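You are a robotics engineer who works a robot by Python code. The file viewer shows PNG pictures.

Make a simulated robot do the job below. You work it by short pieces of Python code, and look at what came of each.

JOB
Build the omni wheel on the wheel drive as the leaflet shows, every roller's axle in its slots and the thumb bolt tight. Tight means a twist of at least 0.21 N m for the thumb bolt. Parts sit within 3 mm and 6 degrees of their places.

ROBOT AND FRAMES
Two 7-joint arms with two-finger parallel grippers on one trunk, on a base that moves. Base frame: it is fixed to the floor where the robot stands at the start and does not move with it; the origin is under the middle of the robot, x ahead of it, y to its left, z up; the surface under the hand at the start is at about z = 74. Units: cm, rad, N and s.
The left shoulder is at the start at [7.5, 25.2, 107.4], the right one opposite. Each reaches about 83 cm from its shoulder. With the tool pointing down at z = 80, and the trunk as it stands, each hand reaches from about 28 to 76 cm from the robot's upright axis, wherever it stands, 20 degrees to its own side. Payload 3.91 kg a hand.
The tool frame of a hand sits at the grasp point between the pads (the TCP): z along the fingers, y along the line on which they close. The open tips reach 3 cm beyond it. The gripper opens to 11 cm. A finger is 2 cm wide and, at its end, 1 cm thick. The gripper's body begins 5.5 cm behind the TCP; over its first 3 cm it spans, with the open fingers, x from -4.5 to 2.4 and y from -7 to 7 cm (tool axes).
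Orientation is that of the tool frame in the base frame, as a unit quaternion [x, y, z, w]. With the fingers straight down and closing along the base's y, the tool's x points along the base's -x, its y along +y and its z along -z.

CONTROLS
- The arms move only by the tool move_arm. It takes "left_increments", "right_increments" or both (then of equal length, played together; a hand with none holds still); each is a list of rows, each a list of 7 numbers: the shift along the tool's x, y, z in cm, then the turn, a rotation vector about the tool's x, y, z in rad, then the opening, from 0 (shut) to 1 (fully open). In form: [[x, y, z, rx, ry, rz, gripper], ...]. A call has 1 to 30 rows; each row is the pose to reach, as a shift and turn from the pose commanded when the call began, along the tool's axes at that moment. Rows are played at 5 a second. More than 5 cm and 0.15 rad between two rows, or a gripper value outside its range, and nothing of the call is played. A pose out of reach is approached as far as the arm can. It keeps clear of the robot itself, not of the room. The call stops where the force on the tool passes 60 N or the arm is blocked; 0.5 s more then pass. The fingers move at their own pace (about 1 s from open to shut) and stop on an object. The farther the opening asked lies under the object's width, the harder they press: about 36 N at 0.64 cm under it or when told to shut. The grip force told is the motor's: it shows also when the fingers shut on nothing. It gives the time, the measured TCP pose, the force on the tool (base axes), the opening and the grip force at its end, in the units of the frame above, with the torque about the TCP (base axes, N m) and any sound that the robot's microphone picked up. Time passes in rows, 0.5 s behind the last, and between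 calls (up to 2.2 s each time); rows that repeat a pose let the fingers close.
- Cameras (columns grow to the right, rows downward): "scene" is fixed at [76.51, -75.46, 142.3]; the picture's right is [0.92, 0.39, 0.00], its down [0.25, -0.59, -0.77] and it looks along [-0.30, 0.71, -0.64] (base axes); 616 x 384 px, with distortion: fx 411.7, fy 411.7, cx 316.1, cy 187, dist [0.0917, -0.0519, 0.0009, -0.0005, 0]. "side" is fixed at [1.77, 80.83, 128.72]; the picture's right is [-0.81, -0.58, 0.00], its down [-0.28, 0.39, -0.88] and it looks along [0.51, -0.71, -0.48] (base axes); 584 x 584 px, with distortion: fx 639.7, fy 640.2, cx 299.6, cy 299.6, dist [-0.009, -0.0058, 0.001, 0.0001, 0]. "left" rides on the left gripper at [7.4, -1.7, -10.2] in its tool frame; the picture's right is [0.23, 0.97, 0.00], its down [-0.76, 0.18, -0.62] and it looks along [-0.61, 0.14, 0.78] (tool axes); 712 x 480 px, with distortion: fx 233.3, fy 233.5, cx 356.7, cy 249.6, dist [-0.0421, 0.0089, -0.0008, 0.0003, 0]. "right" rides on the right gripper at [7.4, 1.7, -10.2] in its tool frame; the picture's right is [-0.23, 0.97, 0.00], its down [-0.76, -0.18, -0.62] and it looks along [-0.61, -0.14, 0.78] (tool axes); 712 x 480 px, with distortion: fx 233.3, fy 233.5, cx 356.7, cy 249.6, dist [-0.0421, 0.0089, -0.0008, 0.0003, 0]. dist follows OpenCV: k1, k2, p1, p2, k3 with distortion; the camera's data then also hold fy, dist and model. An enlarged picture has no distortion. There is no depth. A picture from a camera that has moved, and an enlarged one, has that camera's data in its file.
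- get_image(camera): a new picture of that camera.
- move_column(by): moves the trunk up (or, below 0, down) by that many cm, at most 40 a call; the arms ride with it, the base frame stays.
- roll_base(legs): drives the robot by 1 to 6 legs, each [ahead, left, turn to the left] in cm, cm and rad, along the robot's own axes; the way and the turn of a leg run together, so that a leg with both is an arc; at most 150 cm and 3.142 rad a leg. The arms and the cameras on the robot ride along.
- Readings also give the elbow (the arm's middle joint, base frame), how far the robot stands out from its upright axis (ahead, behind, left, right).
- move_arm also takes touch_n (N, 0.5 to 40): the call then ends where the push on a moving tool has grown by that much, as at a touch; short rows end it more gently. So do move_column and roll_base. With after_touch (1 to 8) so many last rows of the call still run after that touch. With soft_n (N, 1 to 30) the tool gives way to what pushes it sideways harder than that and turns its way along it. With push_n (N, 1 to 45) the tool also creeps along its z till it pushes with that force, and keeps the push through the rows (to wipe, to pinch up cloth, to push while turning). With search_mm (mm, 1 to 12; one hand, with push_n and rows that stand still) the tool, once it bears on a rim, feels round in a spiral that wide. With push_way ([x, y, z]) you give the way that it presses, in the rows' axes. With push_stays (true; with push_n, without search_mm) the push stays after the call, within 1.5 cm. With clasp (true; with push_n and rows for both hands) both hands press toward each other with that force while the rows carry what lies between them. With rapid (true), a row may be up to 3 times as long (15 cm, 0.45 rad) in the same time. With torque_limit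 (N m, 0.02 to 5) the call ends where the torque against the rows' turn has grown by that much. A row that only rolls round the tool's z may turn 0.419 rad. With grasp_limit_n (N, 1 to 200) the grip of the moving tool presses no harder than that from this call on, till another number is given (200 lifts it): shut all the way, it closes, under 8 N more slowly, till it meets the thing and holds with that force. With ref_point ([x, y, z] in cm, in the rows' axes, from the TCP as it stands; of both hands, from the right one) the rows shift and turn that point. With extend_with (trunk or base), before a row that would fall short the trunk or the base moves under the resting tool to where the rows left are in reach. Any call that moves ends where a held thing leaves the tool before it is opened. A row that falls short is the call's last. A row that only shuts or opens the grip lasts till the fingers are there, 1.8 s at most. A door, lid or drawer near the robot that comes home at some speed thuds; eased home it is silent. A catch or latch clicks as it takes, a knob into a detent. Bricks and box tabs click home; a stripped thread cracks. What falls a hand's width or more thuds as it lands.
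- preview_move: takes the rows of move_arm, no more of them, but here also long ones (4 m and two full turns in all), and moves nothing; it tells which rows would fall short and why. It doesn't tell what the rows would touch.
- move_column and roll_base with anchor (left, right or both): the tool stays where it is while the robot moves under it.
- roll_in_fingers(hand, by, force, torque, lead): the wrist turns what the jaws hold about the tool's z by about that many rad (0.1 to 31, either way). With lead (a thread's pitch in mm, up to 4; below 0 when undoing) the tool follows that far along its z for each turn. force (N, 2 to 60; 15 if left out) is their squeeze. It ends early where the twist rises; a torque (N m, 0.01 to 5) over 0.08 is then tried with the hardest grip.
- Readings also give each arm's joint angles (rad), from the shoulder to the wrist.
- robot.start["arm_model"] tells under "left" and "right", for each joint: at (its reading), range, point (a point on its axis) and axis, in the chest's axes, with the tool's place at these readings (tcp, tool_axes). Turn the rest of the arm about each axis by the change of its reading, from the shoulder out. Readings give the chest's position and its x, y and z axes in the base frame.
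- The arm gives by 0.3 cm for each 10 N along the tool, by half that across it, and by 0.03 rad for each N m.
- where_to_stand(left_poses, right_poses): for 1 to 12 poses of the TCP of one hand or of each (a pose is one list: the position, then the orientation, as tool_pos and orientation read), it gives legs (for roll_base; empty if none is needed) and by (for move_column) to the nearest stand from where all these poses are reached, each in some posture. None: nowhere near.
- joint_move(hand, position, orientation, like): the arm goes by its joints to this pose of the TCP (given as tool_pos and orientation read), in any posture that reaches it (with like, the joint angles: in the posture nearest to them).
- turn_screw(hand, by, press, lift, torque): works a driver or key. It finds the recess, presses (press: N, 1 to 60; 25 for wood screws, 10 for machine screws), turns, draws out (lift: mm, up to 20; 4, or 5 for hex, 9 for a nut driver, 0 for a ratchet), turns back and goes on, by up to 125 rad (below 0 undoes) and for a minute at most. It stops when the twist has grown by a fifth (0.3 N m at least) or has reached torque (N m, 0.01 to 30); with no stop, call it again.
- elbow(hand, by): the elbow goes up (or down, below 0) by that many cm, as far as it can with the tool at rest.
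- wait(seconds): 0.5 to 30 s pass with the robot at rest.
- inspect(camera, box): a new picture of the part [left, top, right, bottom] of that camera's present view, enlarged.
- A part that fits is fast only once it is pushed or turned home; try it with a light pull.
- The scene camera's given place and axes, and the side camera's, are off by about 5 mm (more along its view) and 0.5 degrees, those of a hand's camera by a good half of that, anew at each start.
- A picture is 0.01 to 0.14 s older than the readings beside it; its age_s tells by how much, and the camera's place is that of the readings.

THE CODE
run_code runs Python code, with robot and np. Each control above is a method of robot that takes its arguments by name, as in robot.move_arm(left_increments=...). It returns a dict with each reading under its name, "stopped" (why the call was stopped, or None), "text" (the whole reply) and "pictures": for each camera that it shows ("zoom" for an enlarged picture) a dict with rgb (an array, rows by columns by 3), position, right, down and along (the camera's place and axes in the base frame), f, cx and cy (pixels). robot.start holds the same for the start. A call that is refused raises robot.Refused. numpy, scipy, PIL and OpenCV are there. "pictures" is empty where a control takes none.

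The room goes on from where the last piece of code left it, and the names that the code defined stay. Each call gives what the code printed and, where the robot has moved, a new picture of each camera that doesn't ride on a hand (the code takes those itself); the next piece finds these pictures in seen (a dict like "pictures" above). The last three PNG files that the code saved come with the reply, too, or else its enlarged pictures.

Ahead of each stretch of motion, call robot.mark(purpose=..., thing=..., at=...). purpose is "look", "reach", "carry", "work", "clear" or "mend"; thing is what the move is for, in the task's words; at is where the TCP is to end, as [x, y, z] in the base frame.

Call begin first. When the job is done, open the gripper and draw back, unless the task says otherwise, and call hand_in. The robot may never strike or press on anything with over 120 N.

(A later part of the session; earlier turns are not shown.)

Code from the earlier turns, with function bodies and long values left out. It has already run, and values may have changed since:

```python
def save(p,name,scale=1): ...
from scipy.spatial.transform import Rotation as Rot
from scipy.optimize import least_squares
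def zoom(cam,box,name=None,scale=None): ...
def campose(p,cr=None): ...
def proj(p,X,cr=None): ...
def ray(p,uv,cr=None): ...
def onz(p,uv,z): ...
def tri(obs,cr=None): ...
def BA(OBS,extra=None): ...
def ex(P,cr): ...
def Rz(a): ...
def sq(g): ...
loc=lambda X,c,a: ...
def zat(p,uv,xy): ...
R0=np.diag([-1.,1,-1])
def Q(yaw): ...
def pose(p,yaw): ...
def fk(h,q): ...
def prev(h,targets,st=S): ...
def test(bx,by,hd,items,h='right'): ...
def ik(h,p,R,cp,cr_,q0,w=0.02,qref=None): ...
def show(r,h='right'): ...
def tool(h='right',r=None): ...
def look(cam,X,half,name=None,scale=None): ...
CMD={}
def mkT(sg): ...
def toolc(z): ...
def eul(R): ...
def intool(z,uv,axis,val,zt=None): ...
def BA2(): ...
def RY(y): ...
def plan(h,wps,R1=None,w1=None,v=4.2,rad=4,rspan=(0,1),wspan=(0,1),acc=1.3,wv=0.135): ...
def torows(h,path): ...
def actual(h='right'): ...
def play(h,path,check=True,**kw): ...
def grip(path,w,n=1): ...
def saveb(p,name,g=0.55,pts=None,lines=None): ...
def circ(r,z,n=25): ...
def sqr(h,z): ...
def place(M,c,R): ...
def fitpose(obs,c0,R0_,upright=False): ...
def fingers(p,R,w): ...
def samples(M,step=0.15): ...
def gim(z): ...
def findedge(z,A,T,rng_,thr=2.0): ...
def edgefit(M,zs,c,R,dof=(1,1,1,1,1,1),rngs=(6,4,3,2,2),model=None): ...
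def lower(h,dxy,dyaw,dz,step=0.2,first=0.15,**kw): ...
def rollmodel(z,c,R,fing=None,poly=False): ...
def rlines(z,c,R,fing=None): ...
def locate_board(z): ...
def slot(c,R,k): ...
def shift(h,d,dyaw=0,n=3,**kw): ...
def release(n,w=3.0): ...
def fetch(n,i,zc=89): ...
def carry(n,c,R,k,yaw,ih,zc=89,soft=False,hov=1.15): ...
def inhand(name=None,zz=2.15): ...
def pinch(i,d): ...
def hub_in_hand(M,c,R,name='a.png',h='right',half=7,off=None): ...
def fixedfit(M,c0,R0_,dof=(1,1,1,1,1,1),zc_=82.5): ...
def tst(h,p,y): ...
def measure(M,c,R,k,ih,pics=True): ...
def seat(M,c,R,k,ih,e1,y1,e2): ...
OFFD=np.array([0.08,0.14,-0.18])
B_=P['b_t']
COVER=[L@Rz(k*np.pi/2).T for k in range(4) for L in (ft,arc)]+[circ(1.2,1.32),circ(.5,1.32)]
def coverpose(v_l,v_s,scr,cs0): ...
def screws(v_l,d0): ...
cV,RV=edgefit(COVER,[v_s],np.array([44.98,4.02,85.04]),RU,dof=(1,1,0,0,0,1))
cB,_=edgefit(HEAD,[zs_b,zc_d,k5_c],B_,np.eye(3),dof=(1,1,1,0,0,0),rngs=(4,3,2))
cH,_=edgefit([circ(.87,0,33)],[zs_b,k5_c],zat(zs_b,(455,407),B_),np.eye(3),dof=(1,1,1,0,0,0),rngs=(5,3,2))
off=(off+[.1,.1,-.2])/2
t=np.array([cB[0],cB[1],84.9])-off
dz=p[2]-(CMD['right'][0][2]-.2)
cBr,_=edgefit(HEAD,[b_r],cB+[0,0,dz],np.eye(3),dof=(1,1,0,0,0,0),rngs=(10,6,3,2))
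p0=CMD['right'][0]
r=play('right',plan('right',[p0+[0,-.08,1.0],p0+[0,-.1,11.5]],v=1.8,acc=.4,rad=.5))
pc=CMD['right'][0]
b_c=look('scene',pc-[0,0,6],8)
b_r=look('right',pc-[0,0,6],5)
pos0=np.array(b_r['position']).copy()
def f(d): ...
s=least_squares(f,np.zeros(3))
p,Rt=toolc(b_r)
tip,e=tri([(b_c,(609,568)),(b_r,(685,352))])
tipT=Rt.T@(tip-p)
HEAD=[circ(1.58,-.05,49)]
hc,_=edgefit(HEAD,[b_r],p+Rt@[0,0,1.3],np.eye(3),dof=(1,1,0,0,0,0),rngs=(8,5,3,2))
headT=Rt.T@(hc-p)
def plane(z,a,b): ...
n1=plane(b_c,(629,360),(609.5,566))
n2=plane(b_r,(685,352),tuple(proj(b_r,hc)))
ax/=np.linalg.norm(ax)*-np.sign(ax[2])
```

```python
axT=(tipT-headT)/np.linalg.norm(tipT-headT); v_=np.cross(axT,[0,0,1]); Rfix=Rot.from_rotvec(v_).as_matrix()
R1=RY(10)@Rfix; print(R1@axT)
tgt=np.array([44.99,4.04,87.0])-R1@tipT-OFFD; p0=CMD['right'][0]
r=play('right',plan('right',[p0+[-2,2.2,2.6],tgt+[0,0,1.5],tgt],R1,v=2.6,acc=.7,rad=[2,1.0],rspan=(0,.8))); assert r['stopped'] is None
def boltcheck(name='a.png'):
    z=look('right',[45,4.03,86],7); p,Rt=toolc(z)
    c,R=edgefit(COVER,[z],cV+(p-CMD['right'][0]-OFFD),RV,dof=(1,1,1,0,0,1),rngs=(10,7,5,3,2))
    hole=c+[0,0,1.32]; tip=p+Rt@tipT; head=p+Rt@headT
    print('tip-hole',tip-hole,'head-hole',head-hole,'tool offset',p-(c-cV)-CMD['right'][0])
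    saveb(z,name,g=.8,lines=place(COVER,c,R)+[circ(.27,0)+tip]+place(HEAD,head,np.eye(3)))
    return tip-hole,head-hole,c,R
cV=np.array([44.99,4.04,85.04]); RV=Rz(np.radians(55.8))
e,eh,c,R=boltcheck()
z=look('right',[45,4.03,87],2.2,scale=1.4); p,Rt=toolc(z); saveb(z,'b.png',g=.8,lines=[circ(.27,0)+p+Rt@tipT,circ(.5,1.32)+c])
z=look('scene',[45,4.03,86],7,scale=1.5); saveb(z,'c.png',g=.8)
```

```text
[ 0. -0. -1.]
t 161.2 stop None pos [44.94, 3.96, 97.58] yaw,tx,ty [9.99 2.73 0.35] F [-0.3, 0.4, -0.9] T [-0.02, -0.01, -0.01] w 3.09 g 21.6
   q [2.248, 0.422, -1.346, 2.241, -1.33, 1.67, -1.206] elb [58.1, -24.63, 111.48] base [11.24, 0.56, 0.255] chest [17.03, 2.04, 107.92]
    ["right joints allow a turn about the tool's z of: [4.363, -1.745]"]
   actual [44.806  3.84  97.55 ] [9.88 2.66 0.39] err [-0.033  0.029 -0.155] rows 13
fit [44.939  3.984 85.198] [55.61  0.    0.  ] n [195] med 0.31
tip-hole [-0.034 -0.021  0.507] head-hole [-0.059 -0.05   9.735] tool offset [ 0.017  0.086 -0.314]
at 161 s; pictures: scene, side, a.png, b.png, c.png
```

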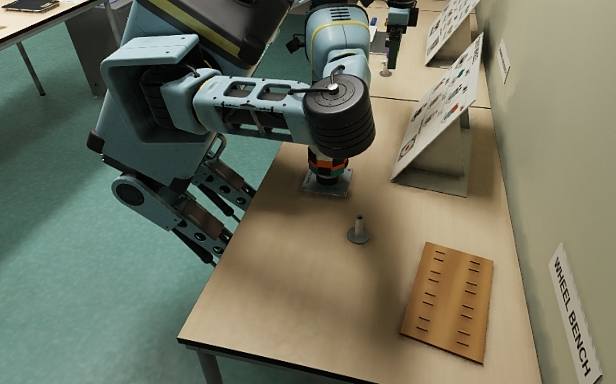

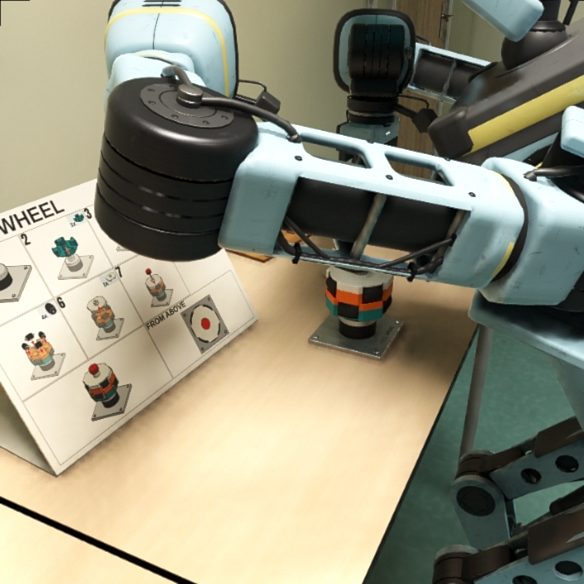

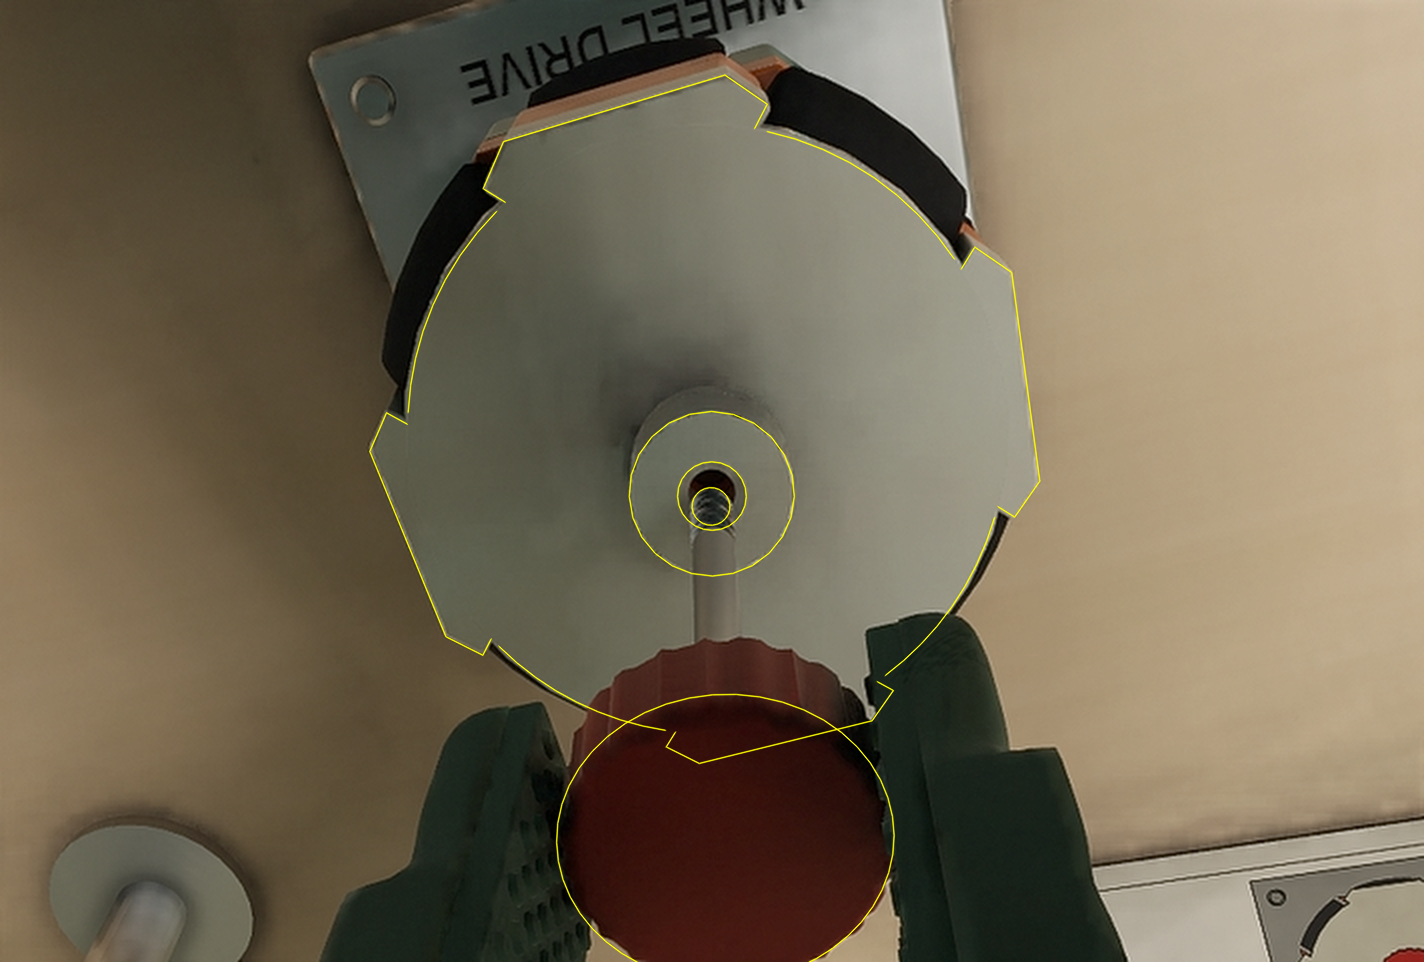

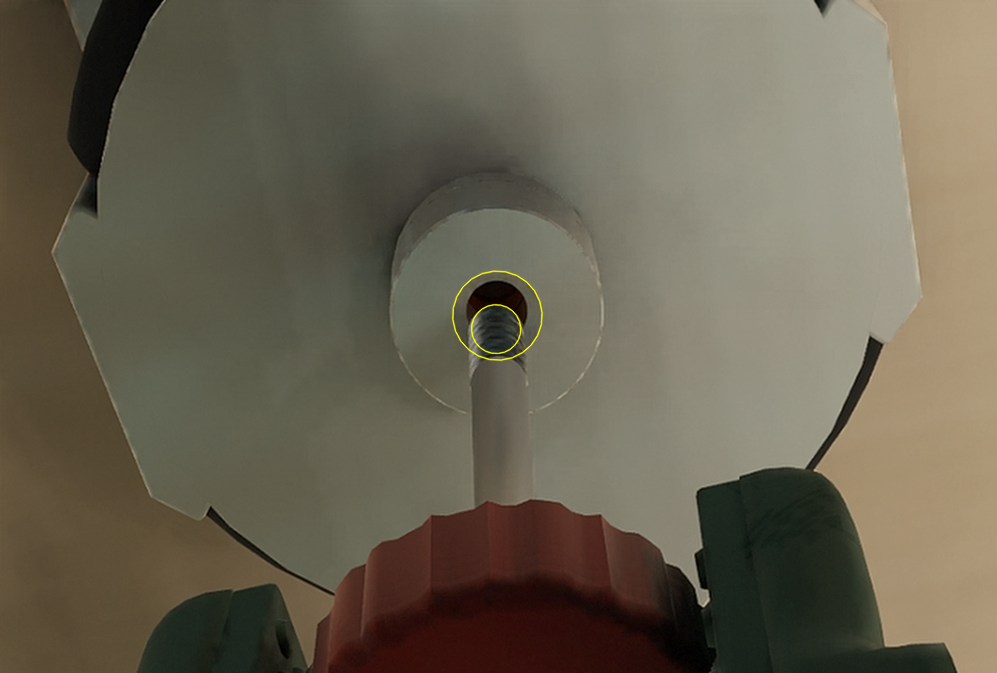

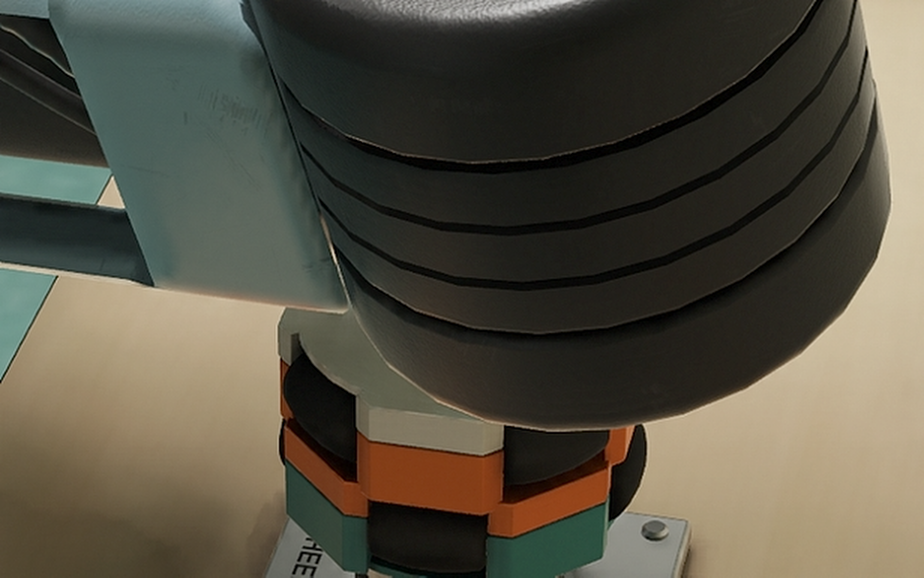

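```python
print(CMD['right'])
boltcheck('bc.png')
```

```text
[array([44.839,  3.811, 97.706]), array([[-0.985, -0.173, -0.01 ],
       [-0.174,  0.984,  0.043],
       [ 0.002,  0.044, -0.999]]), 0.0]
fit [44.939  3.983 85.198] [55.35  0.    0.  ] n [196] med 0.29
tip-hole [-0.034 -0.021  0.507] head-hole [-0.059 -0.05   9.735] tool offset [ 0.018  0.086 -0.313]
at 161 s; pictures: bc.png
```

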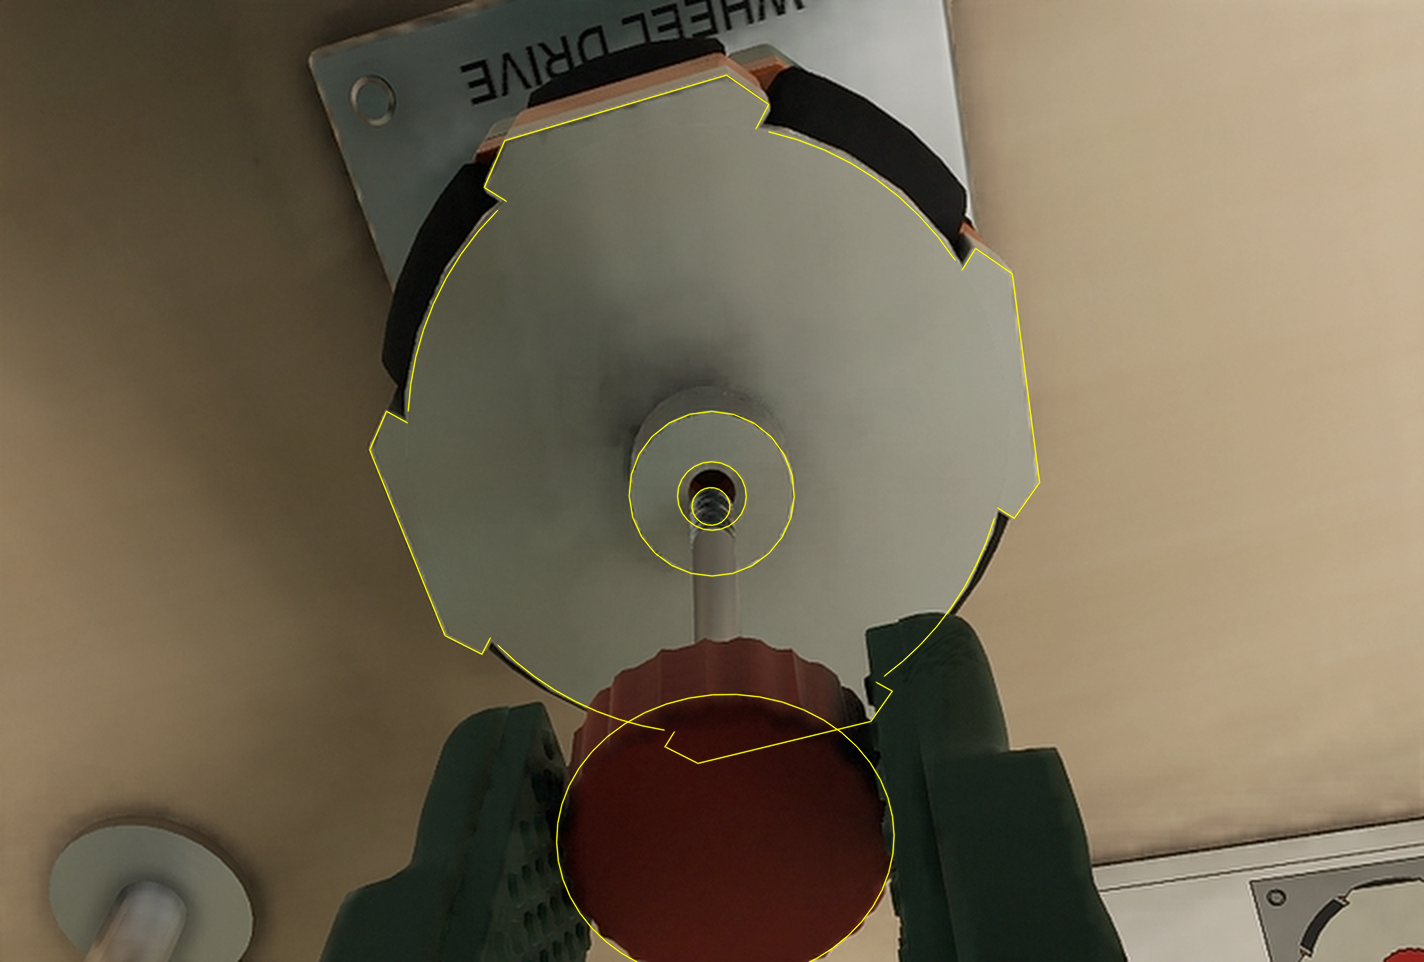

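```python
robot.mark(purpose='carry',thing='thumb bolt',at=[44.9,3.85,89.8])
p0,Rc,w=CMD['right']
ds=np.r_[0.2,0.45,0.7,1.0,np.arange(1.4,6.7,0.4),6.85,7.05,7.2,7.35,7.5,7.65,7.8,7.95,8.1]
print(len(ds))
pa=[(p0+[0.04,0.0,-d],Rc,w) for d in ds]
r=play('right',pa,touch_n=5)
print('went',p0-CMD['right'][0])
z=look('right',[45,4.03,86.5],6,'a.png')
p,Rt=toolc(z); print('tip',p+Rt@tipT,'head',p+Rt@headT)
```

```text
27
t 167.2 stop stopped in row 27 (right hand): the force on the tool changed by as much as was asked; the commanded pose now lies on the row's line, as far along as the tool got pos [44.99, 3.87, 89.87] yaw,tx,ty [9.88 2.5  0.33] F [-0.4, 0.4, 0.7] T [-0.09, 0.01, -0.03] w 3.09 g 21.4
   q [2.122, 0.436, -1.494, 2.288, -1.543, 1.588, -1.201] elb [58.63, -24.54, 106.85] base [11.24, 0.56, 0.255] chest [17.03, 2.02, 107.8]
    ["right joints allow a turn about the tool's z of: [4.189, -1.745]", "stopped in row 27 (right hand): the force on the tool changed by as much as was asked; the commanded pose now lies on the row's line, as far along as the tool got"]
   actual [44.977  3.923 89.709] [9.99 2.53 0.33] err [0.098 0.112 0.103] rows 27
went [-0.138 -0.112  7.997]
tip [45.088  4.023 79.183] head [45.053  4.014 88.411]
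at 167 s; pictures: scene, side, a.png
```

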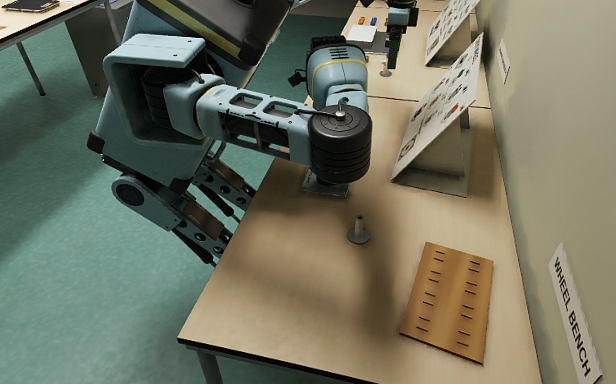

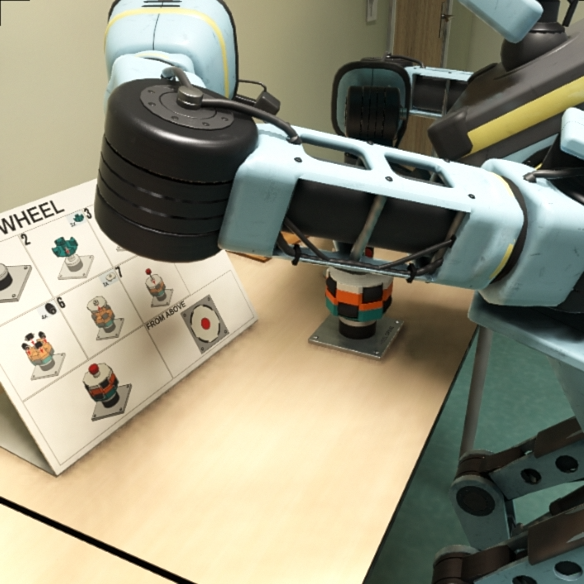

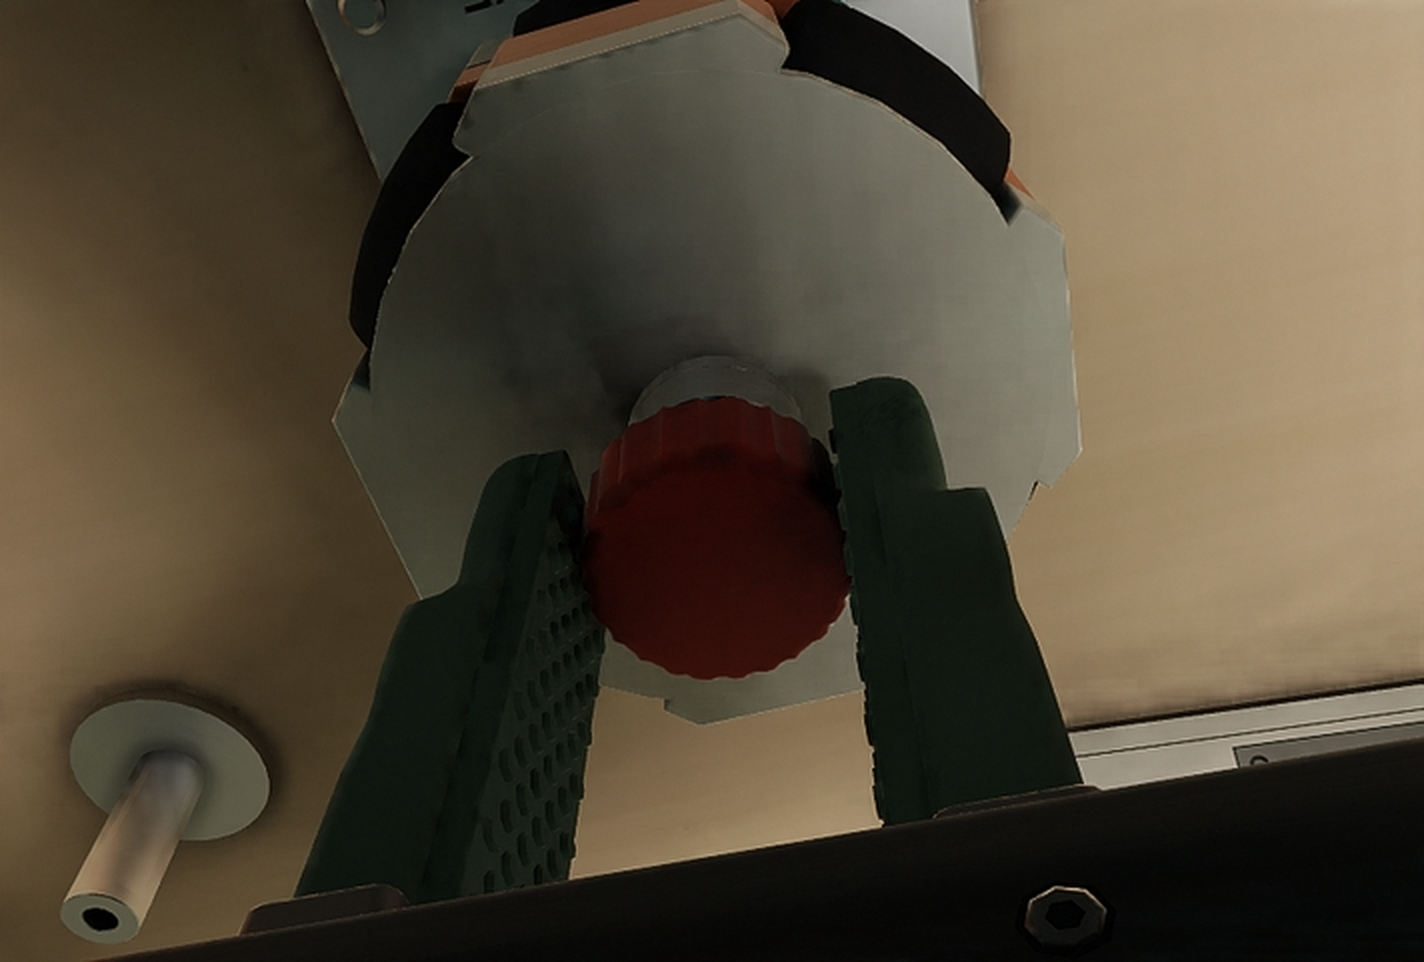

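```python
z=look('right',[45,4.03,86.5],7); p,Rt=toolc(z)
c,R=edgefit(COVER,[z],cV+[0,0,0.1],RV,dof=(1,1,1,0,0,1),rngs=(12,8,5,3,2))
hd,Rh=edgefit(HEAD,[z],p+Rt@headT,np.eye(3),dof=(1,1,1,0,0,0),rngs=(12,8,6,5))
print('cover',c,eul(R@R0),'head',hd,'head-hole',hd-c-[0,0,1.32],'headT',Rt.T@(hd-p))
saveb(z,'a.png',g=.7,lines=place(COVER,c,R)+place(HEAD,hd,np.eye(3)))
```

```text
fit [44.917  4.099 85.12 ] [54.72  0.    0.  ] n [181] med 0.44
fit [45.083  3.963 88.393] [0. 0. 0.] n [46] med 0.91
cover [44.917  4.099 85.12 ] [54.718  0.     0.   ] head [45.083  3.963 88.393] head-hole [ 0.165 -0.136  1.953] headT [-0.108 -0.038  1.315]
at 167 s; pictures: a.png
```

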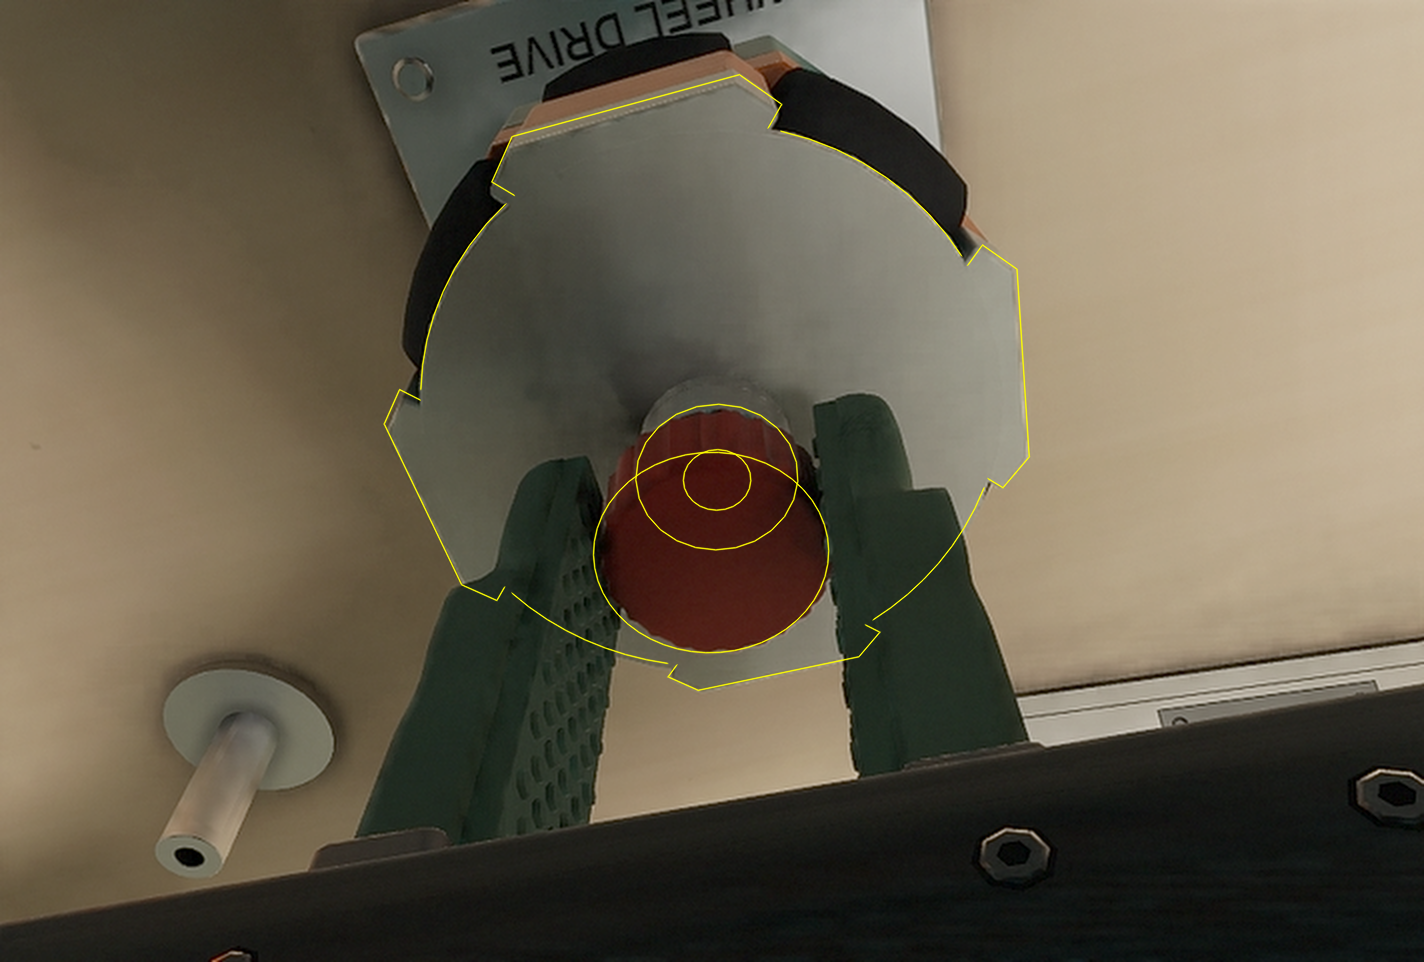

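```python
robot.mark(purpose='work',thing='thumb bolt',at=[45.05,3.99,89.1])
p0,Rc,w=CMD['right']
tgt=np.array([45.05,3.99,p0[2]-0.1]); R1=RY(10)
rv=Rot.from_matrix(Rc.T@R1).as_rotvec()
pa=[(p0+(tgt-p0)*f,Rc@Rot.from_rotvec(rv*f).as_matrix(),4.0) for f in (0.1,0.5,1.0)]
r=play('right',pa,grasp_limit_n=200)
z0=look('right',[45,4.03,86.5],7); p,Rt=toolc(z0)
hd0,Rh=edgefit(HEAD,[z0],hd,np.eye(3),dof=(1,1,1,0,0,0),rngs=(12,8,6,5))
c0,Rc0=edgefit(COVER,[z0],cV+[0,0,0.1],RV,dof=(1,1,1,0,0,1),rngs=(8,5,3,2))
print('head',hd0,'headT',Rt.T@(hd0-p))
saveb(z0,'a.png',g=.7,lines=place(COVER,c0,Rc0)+place(HEAD,hd0,np.eye(3)))
```

```text
t 168.2 stop None pos [45.11, 4.03, 89.75] yaw,tx,ty [9.76 0.11 0.01] F [-0.4, -0.2, -0.1] T [-0.05, -0.02, -0.01] w 3.99 g 0.1
   q [2.133, 0.41, -1.506, 2.264, -1.527, 1.618, -1.196] elb [58.6, -23.84, 107.28] base [11.24, 0.56, 0.255] chest [17.03, 2.02, 107.8]
    ["right joints allow a turn about the tool's z of: [4.189, -1.745]"]
   actual [45.078  3.903 89.697] [ 9.81  0.04 -0.13] err [ 0.028 -0.087  0.088] rows 3
fit [45.057  3.938 88.483] [0. 0. 0.] n [45] med 0.62
fit [45.029  3.973 85.14 ] [55.42  0.    0.  ] n [199] med 0.57
head [45.057  3.938 88.483] headT [0.018 0.038 1.214]
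at 168 s; pictures: scene, side, a.png
```

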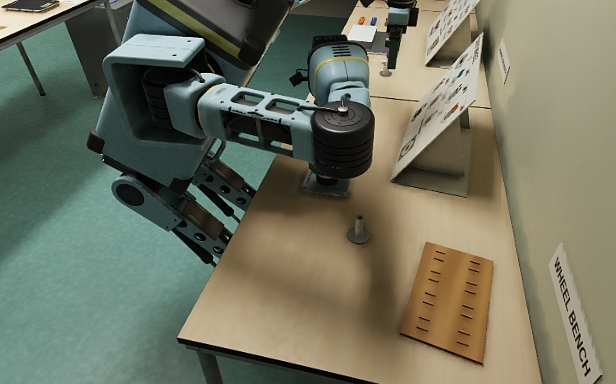

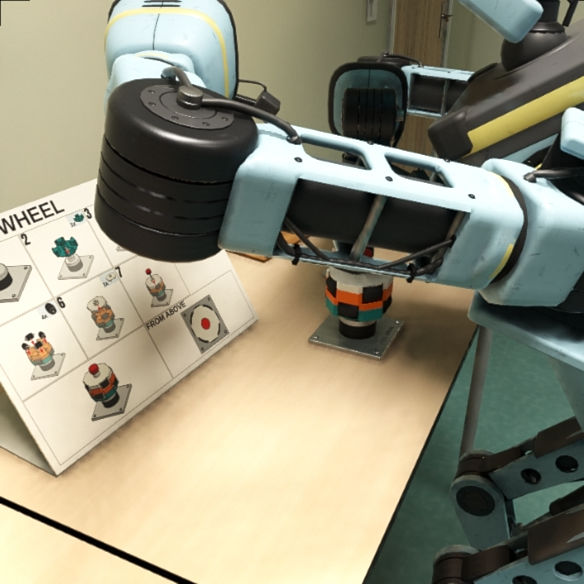

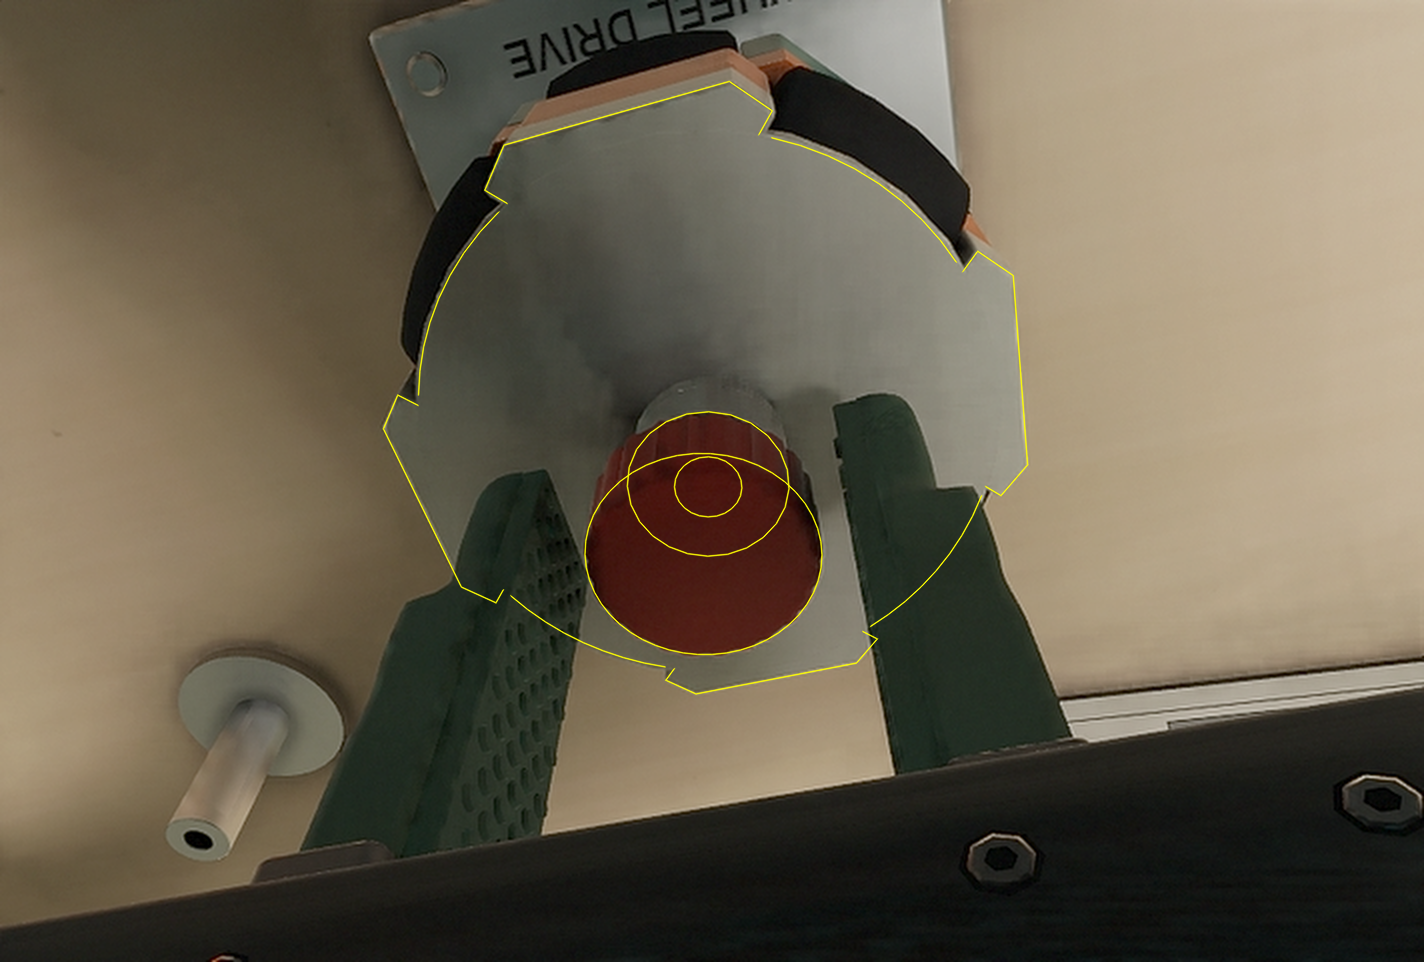

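```python
r=show(robot.roll_in_fingers(hand='right',by=6.28,force=15,torque=0.3,lead=2.0))
z1=look('right',[45,4.03,86.5],7); p,Rt=toolc(z1)
print(p,eul(Rt))
hd1,Rh=edgefit(HEAD,[z1],hd0-[0,0,.15],np.eye(3),dof=(1,1,1,0,0,0),rngs=(12,8,6,5))
c1,Rc1=edgefit(COVER,[z1],c0,Rc0,dof=(1,1,1,0,0,1),rngs=(8,5,3,2))
print('head',hd1,'headT',Rt.T@(hd1-p),'head-cover',hd1-c1,'before',hd0-c0)
saveb(z1,'a.png',g=.7,lines=place(COVER,c1,Rc1)+place(HEAD,hd1,np.eye(3)))
```

```text
t 181.2 stop None pos [45.21, 4.08, 89.5] yaw,tx,ty [-169.79   -0.12    0.1 ] F [-0.3, 0.1, 0.3] T [-0.01, 0.0, -0.01] w 4.78 g 0.0
   q [1.943, 0.382, -1.34, 2.26, -1.604, 1.806, 1.937] elb [57.82, -23.26, 101.6] base [11.24, 0.56, 0.255] chest [17.03, 2.02, 107.82]
    ['fingers rolled: 6.283', 'strokes: 3']
[45.095  3.91  89.52 ] [-169.791   -0.119   -0.073]
fit [44.598  3.946 87.704] [0. 0. 0.] n [43] med 0.84
fit [45.219  3.965 85.219] [54.59  0.    0.  ] n [166] med 0.41
head [44.598  3.946 87.704] headT [-0.485 -0.128  1.815] head-cover [-0.621 -0.018  2.485] before [ 0.028 -0.035  3.344]
at 181 s; pictures: scene, side, a.png
```

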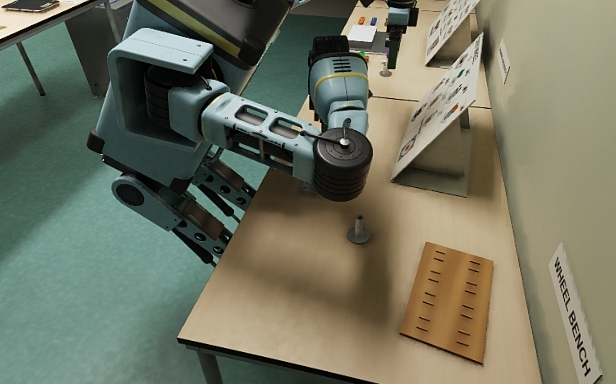

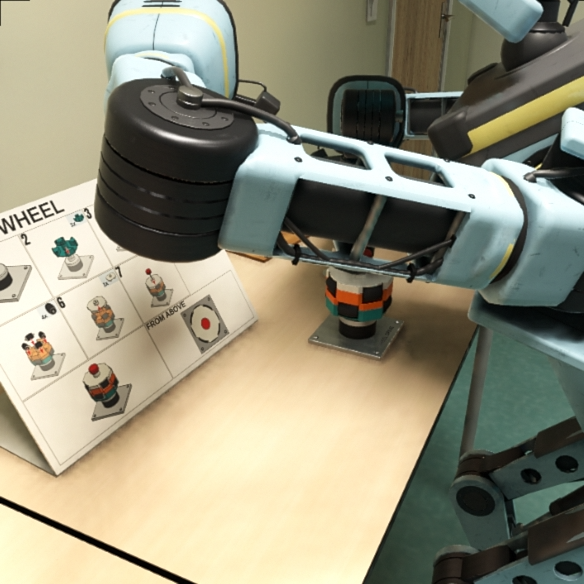

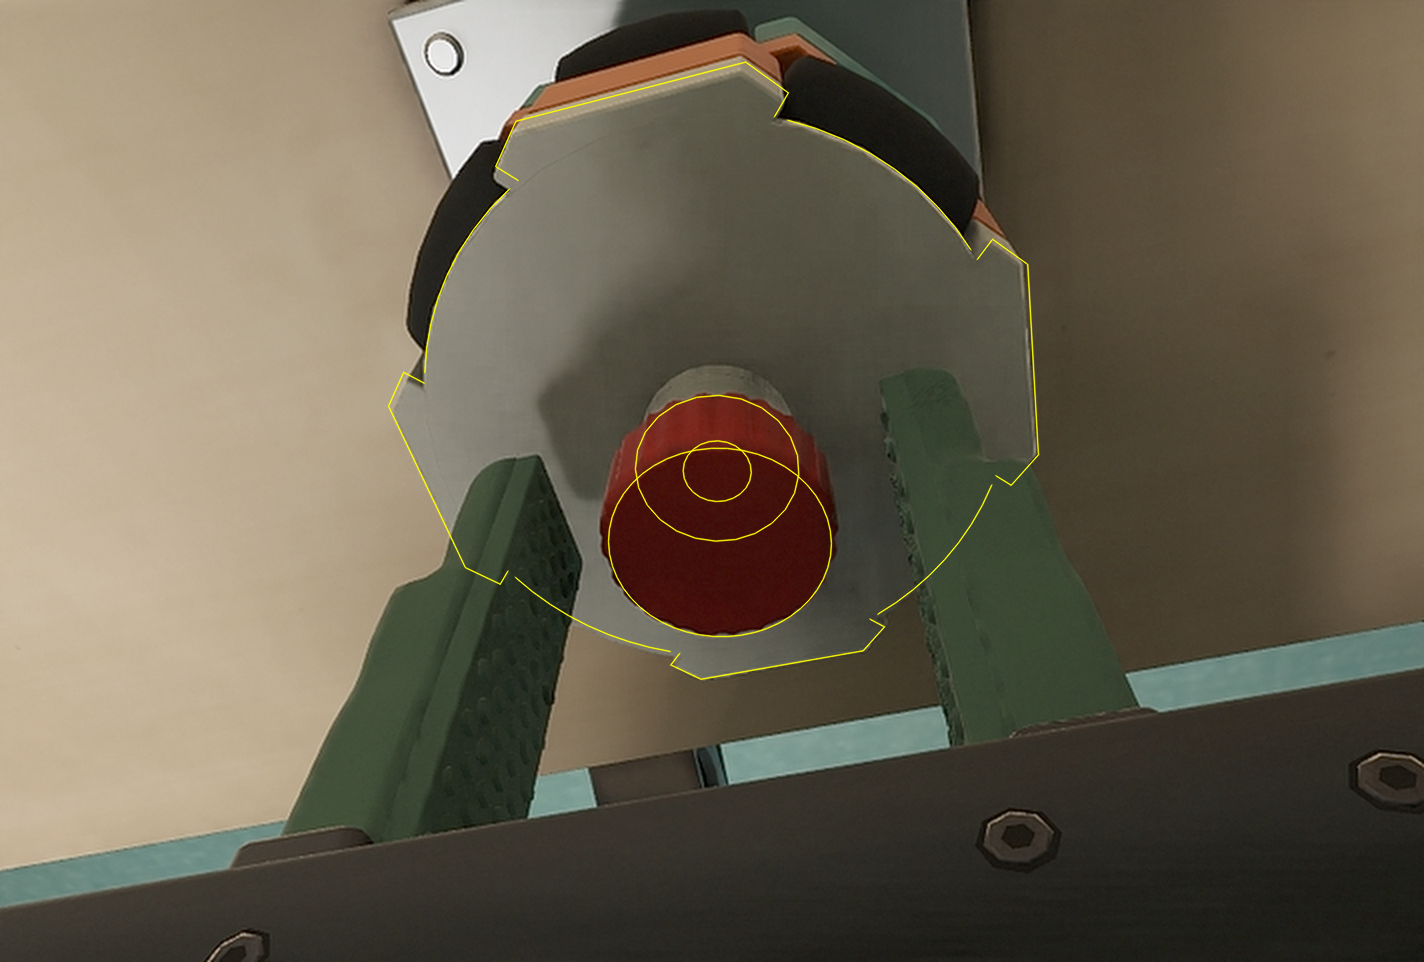

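```python
r=show(robot.roll_in_fingers(hand='right',by=22,force=15,torque=0.3,lead=1.8))
print(r['text'])
z2=look('right',[45,4.03,86.5],7); p,Rt=toolc(z2)
print(p,eul(Rt))
c2,Rc2=edgefit(COVER,[z2],c0,Rc0,dof=(1,1,1,0,0,1),rngs=(8,5,3,2))
hd2,Rh=edgefit(HEAD,[z2],c2+[0,0,2.7],np.eye(3),dof=(0,0,1,0,0,0),rngs=(12,8,6,5))
print('head',hd2,'headT',Rt.T@(hd2-p),'head-cover',hd2-c2)
saveb(z2,'a.png',g=.7,lines=place(COVER,c2,Rc2)+place(HEAD,hd2,np.eye(3)))
```

```text
t 236.7 stop the twist at the wrist rose to the torque asked for pos [45.05, 4.08, 89.16] yaw,tx,ty [-58.82  -0.72  -0.12] F [0.1, 0.3, 0.7] T [0.03, 0.0, 0.02] w 4.78 g 0.0
   q [1.827, 0.346, -1.251, 2.255, -1.658, 1.925, -0.005] elb [57.33, -22.36, 98.06] base [11.24, 0.56, 0.255] chest [17.03, 2.02, 107.82]
    ['fingers rolled: 19.618', 'strokes: 9', 'stopped: the twist at the wrist rose to the torque asked for']
time_s: 236.7
left_tool_pos: [53.02, 29.07, 101.98]
left_orientation: [-0.092, 0.996, 0.0, -0.001]
left_contact_force: [-0.5, -0.5, 0.1]
left_mean force: [0.1, 0.07, -0.37]
left_torque: [0.0, 0.0, 0.01]
left_gripper_width: 11.0
left_grasp_force: 0.1
left_joint angles: [2.435, 0.681, -1.529, 1.847, 1.869, -1.73, 1.119]
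left_elbow: [32.82, 51.6, 115.27]
right_tool_pos: [45.05, 4.08, 89.16]
right_orientation: [0.491, 0.871, -0.005, 0.004]
right_contact_force: [0.1, 0.3, 0.7]
right_mean force: [0.31, -0.06, -0.1]
right_torque: [0.03, 0.0, 0.02]
right_gripper_width: 4.78
right_grasp_force: 0.0
right_joint angles: [1.827, 0.346, -1.251, 2.255, -1.658, 1.925, -0.005]
right_elbow: [57.33, -22.36, 98.06]
trunk travel left (down, up): [-33.1, 18.4]
robot x, y, heading: [11.24, 0.56, 0.255]
stands out: [52.6, 31.0, 50.3, 40.9]
chest position: [17.03, 2.02, 107.82]
chest axes: [[0.8199, 0.2195, -0.5288], [-0.2587, 0.966, 0.0], [0.5108, 0.1368, 0.8488]]
fingers rolled: 19.618
strokes: 9
stopped: the twist at the wrist rose to the torque asked for
[45.042  4.021 89.148] [-58.693  -0.802  -0.148]
fit [44.973  4.208 85.199] [55.66  0.    0.  ] n [167] med 0.56
fit [44.973  4.208 88.283] [0. 0. 0.] n [46] med 0.97
head [44.973  4.208 88.283] headT [0.207 0.042 0.863] head-cover [0.    0.    3.083]
at 237 s; pictures: scene, side, a.png
```

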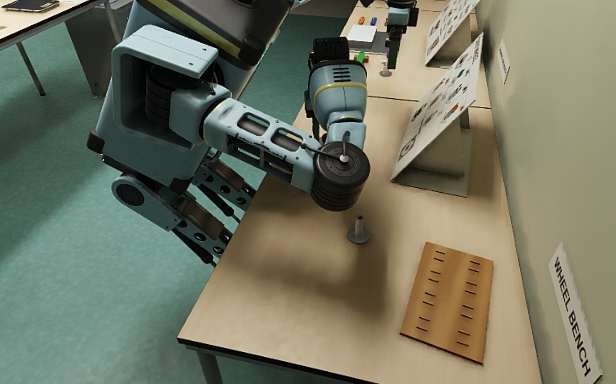

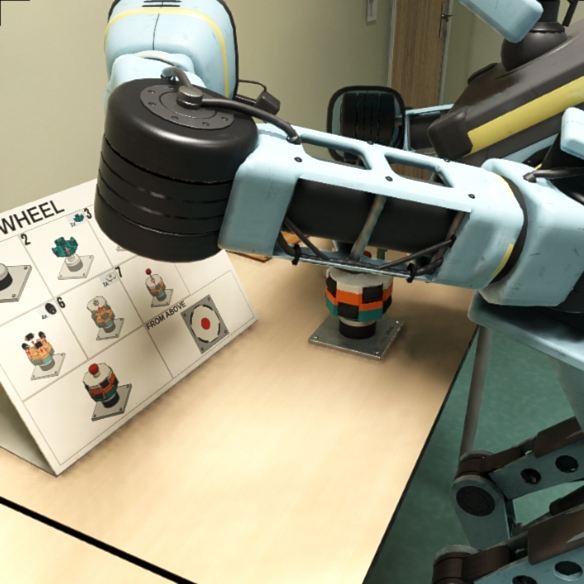

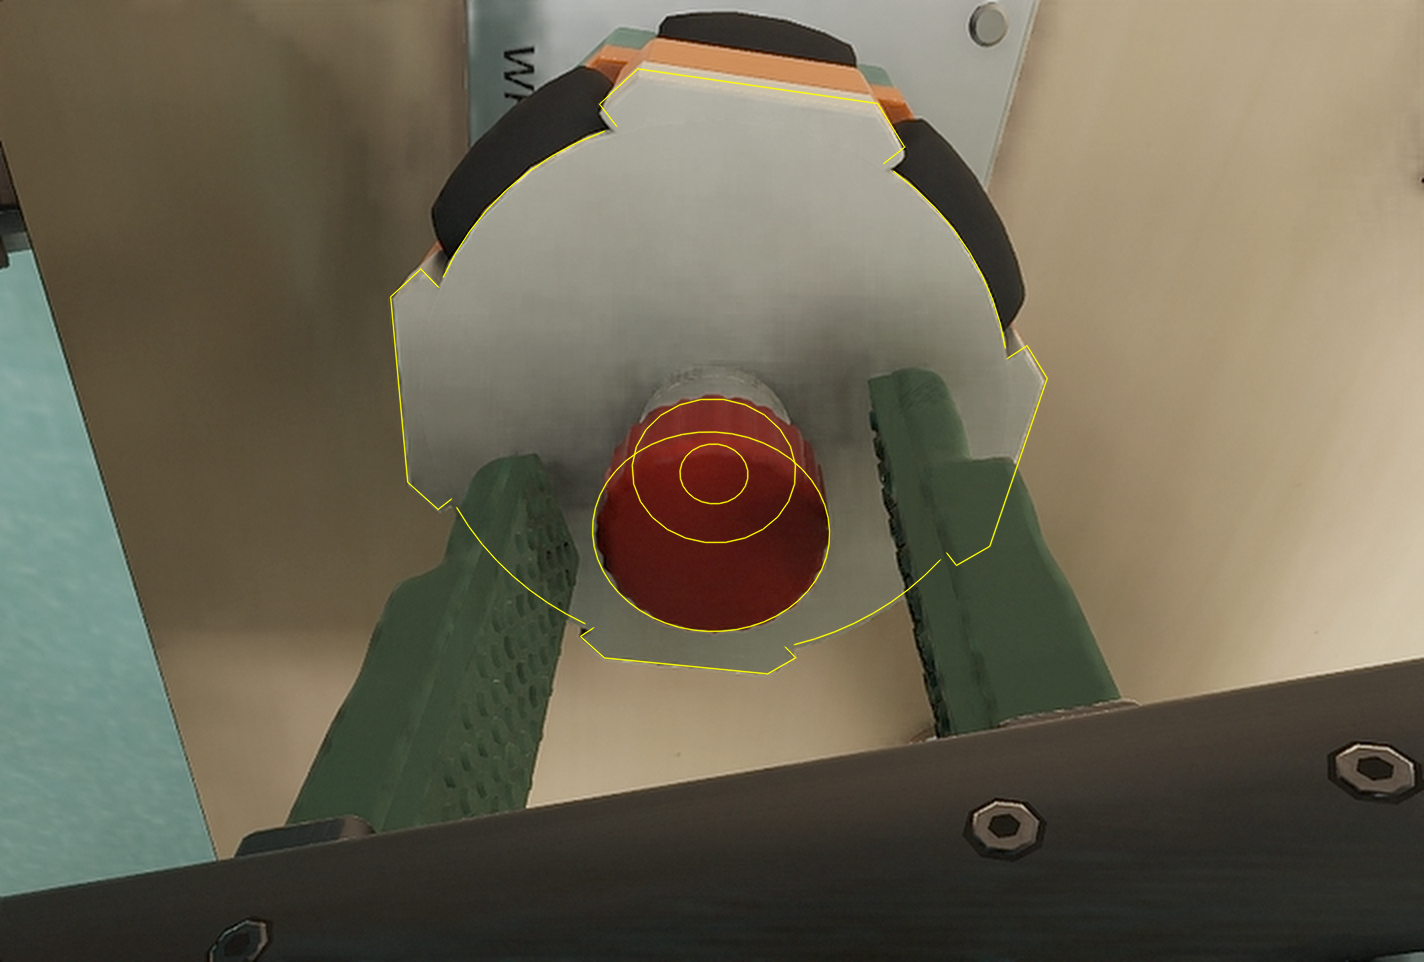

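```python
zl=look('left',[45,4.0,86.5],5)
cl,Rl=edgefit(COVER,[zl],c0,Rc0,dof=(1,1,0,0,0,1),rngs=(15,10,5,3,2))
saveb(zl,'l.png',g=.7,lines=[])
zr=look('right',[45,4.0,86.8],3.2)
saveb(zr,'r.png',g=.7,lines=[])
zs=look('side',[45,4.0,85],8,'s.png')
```

```text
fit [45.029  3.973 85.14 ] [55.42  0.    0.  ] n [0] med 0.0
at 237 s; pictures: l.png, r.png, s.png
```

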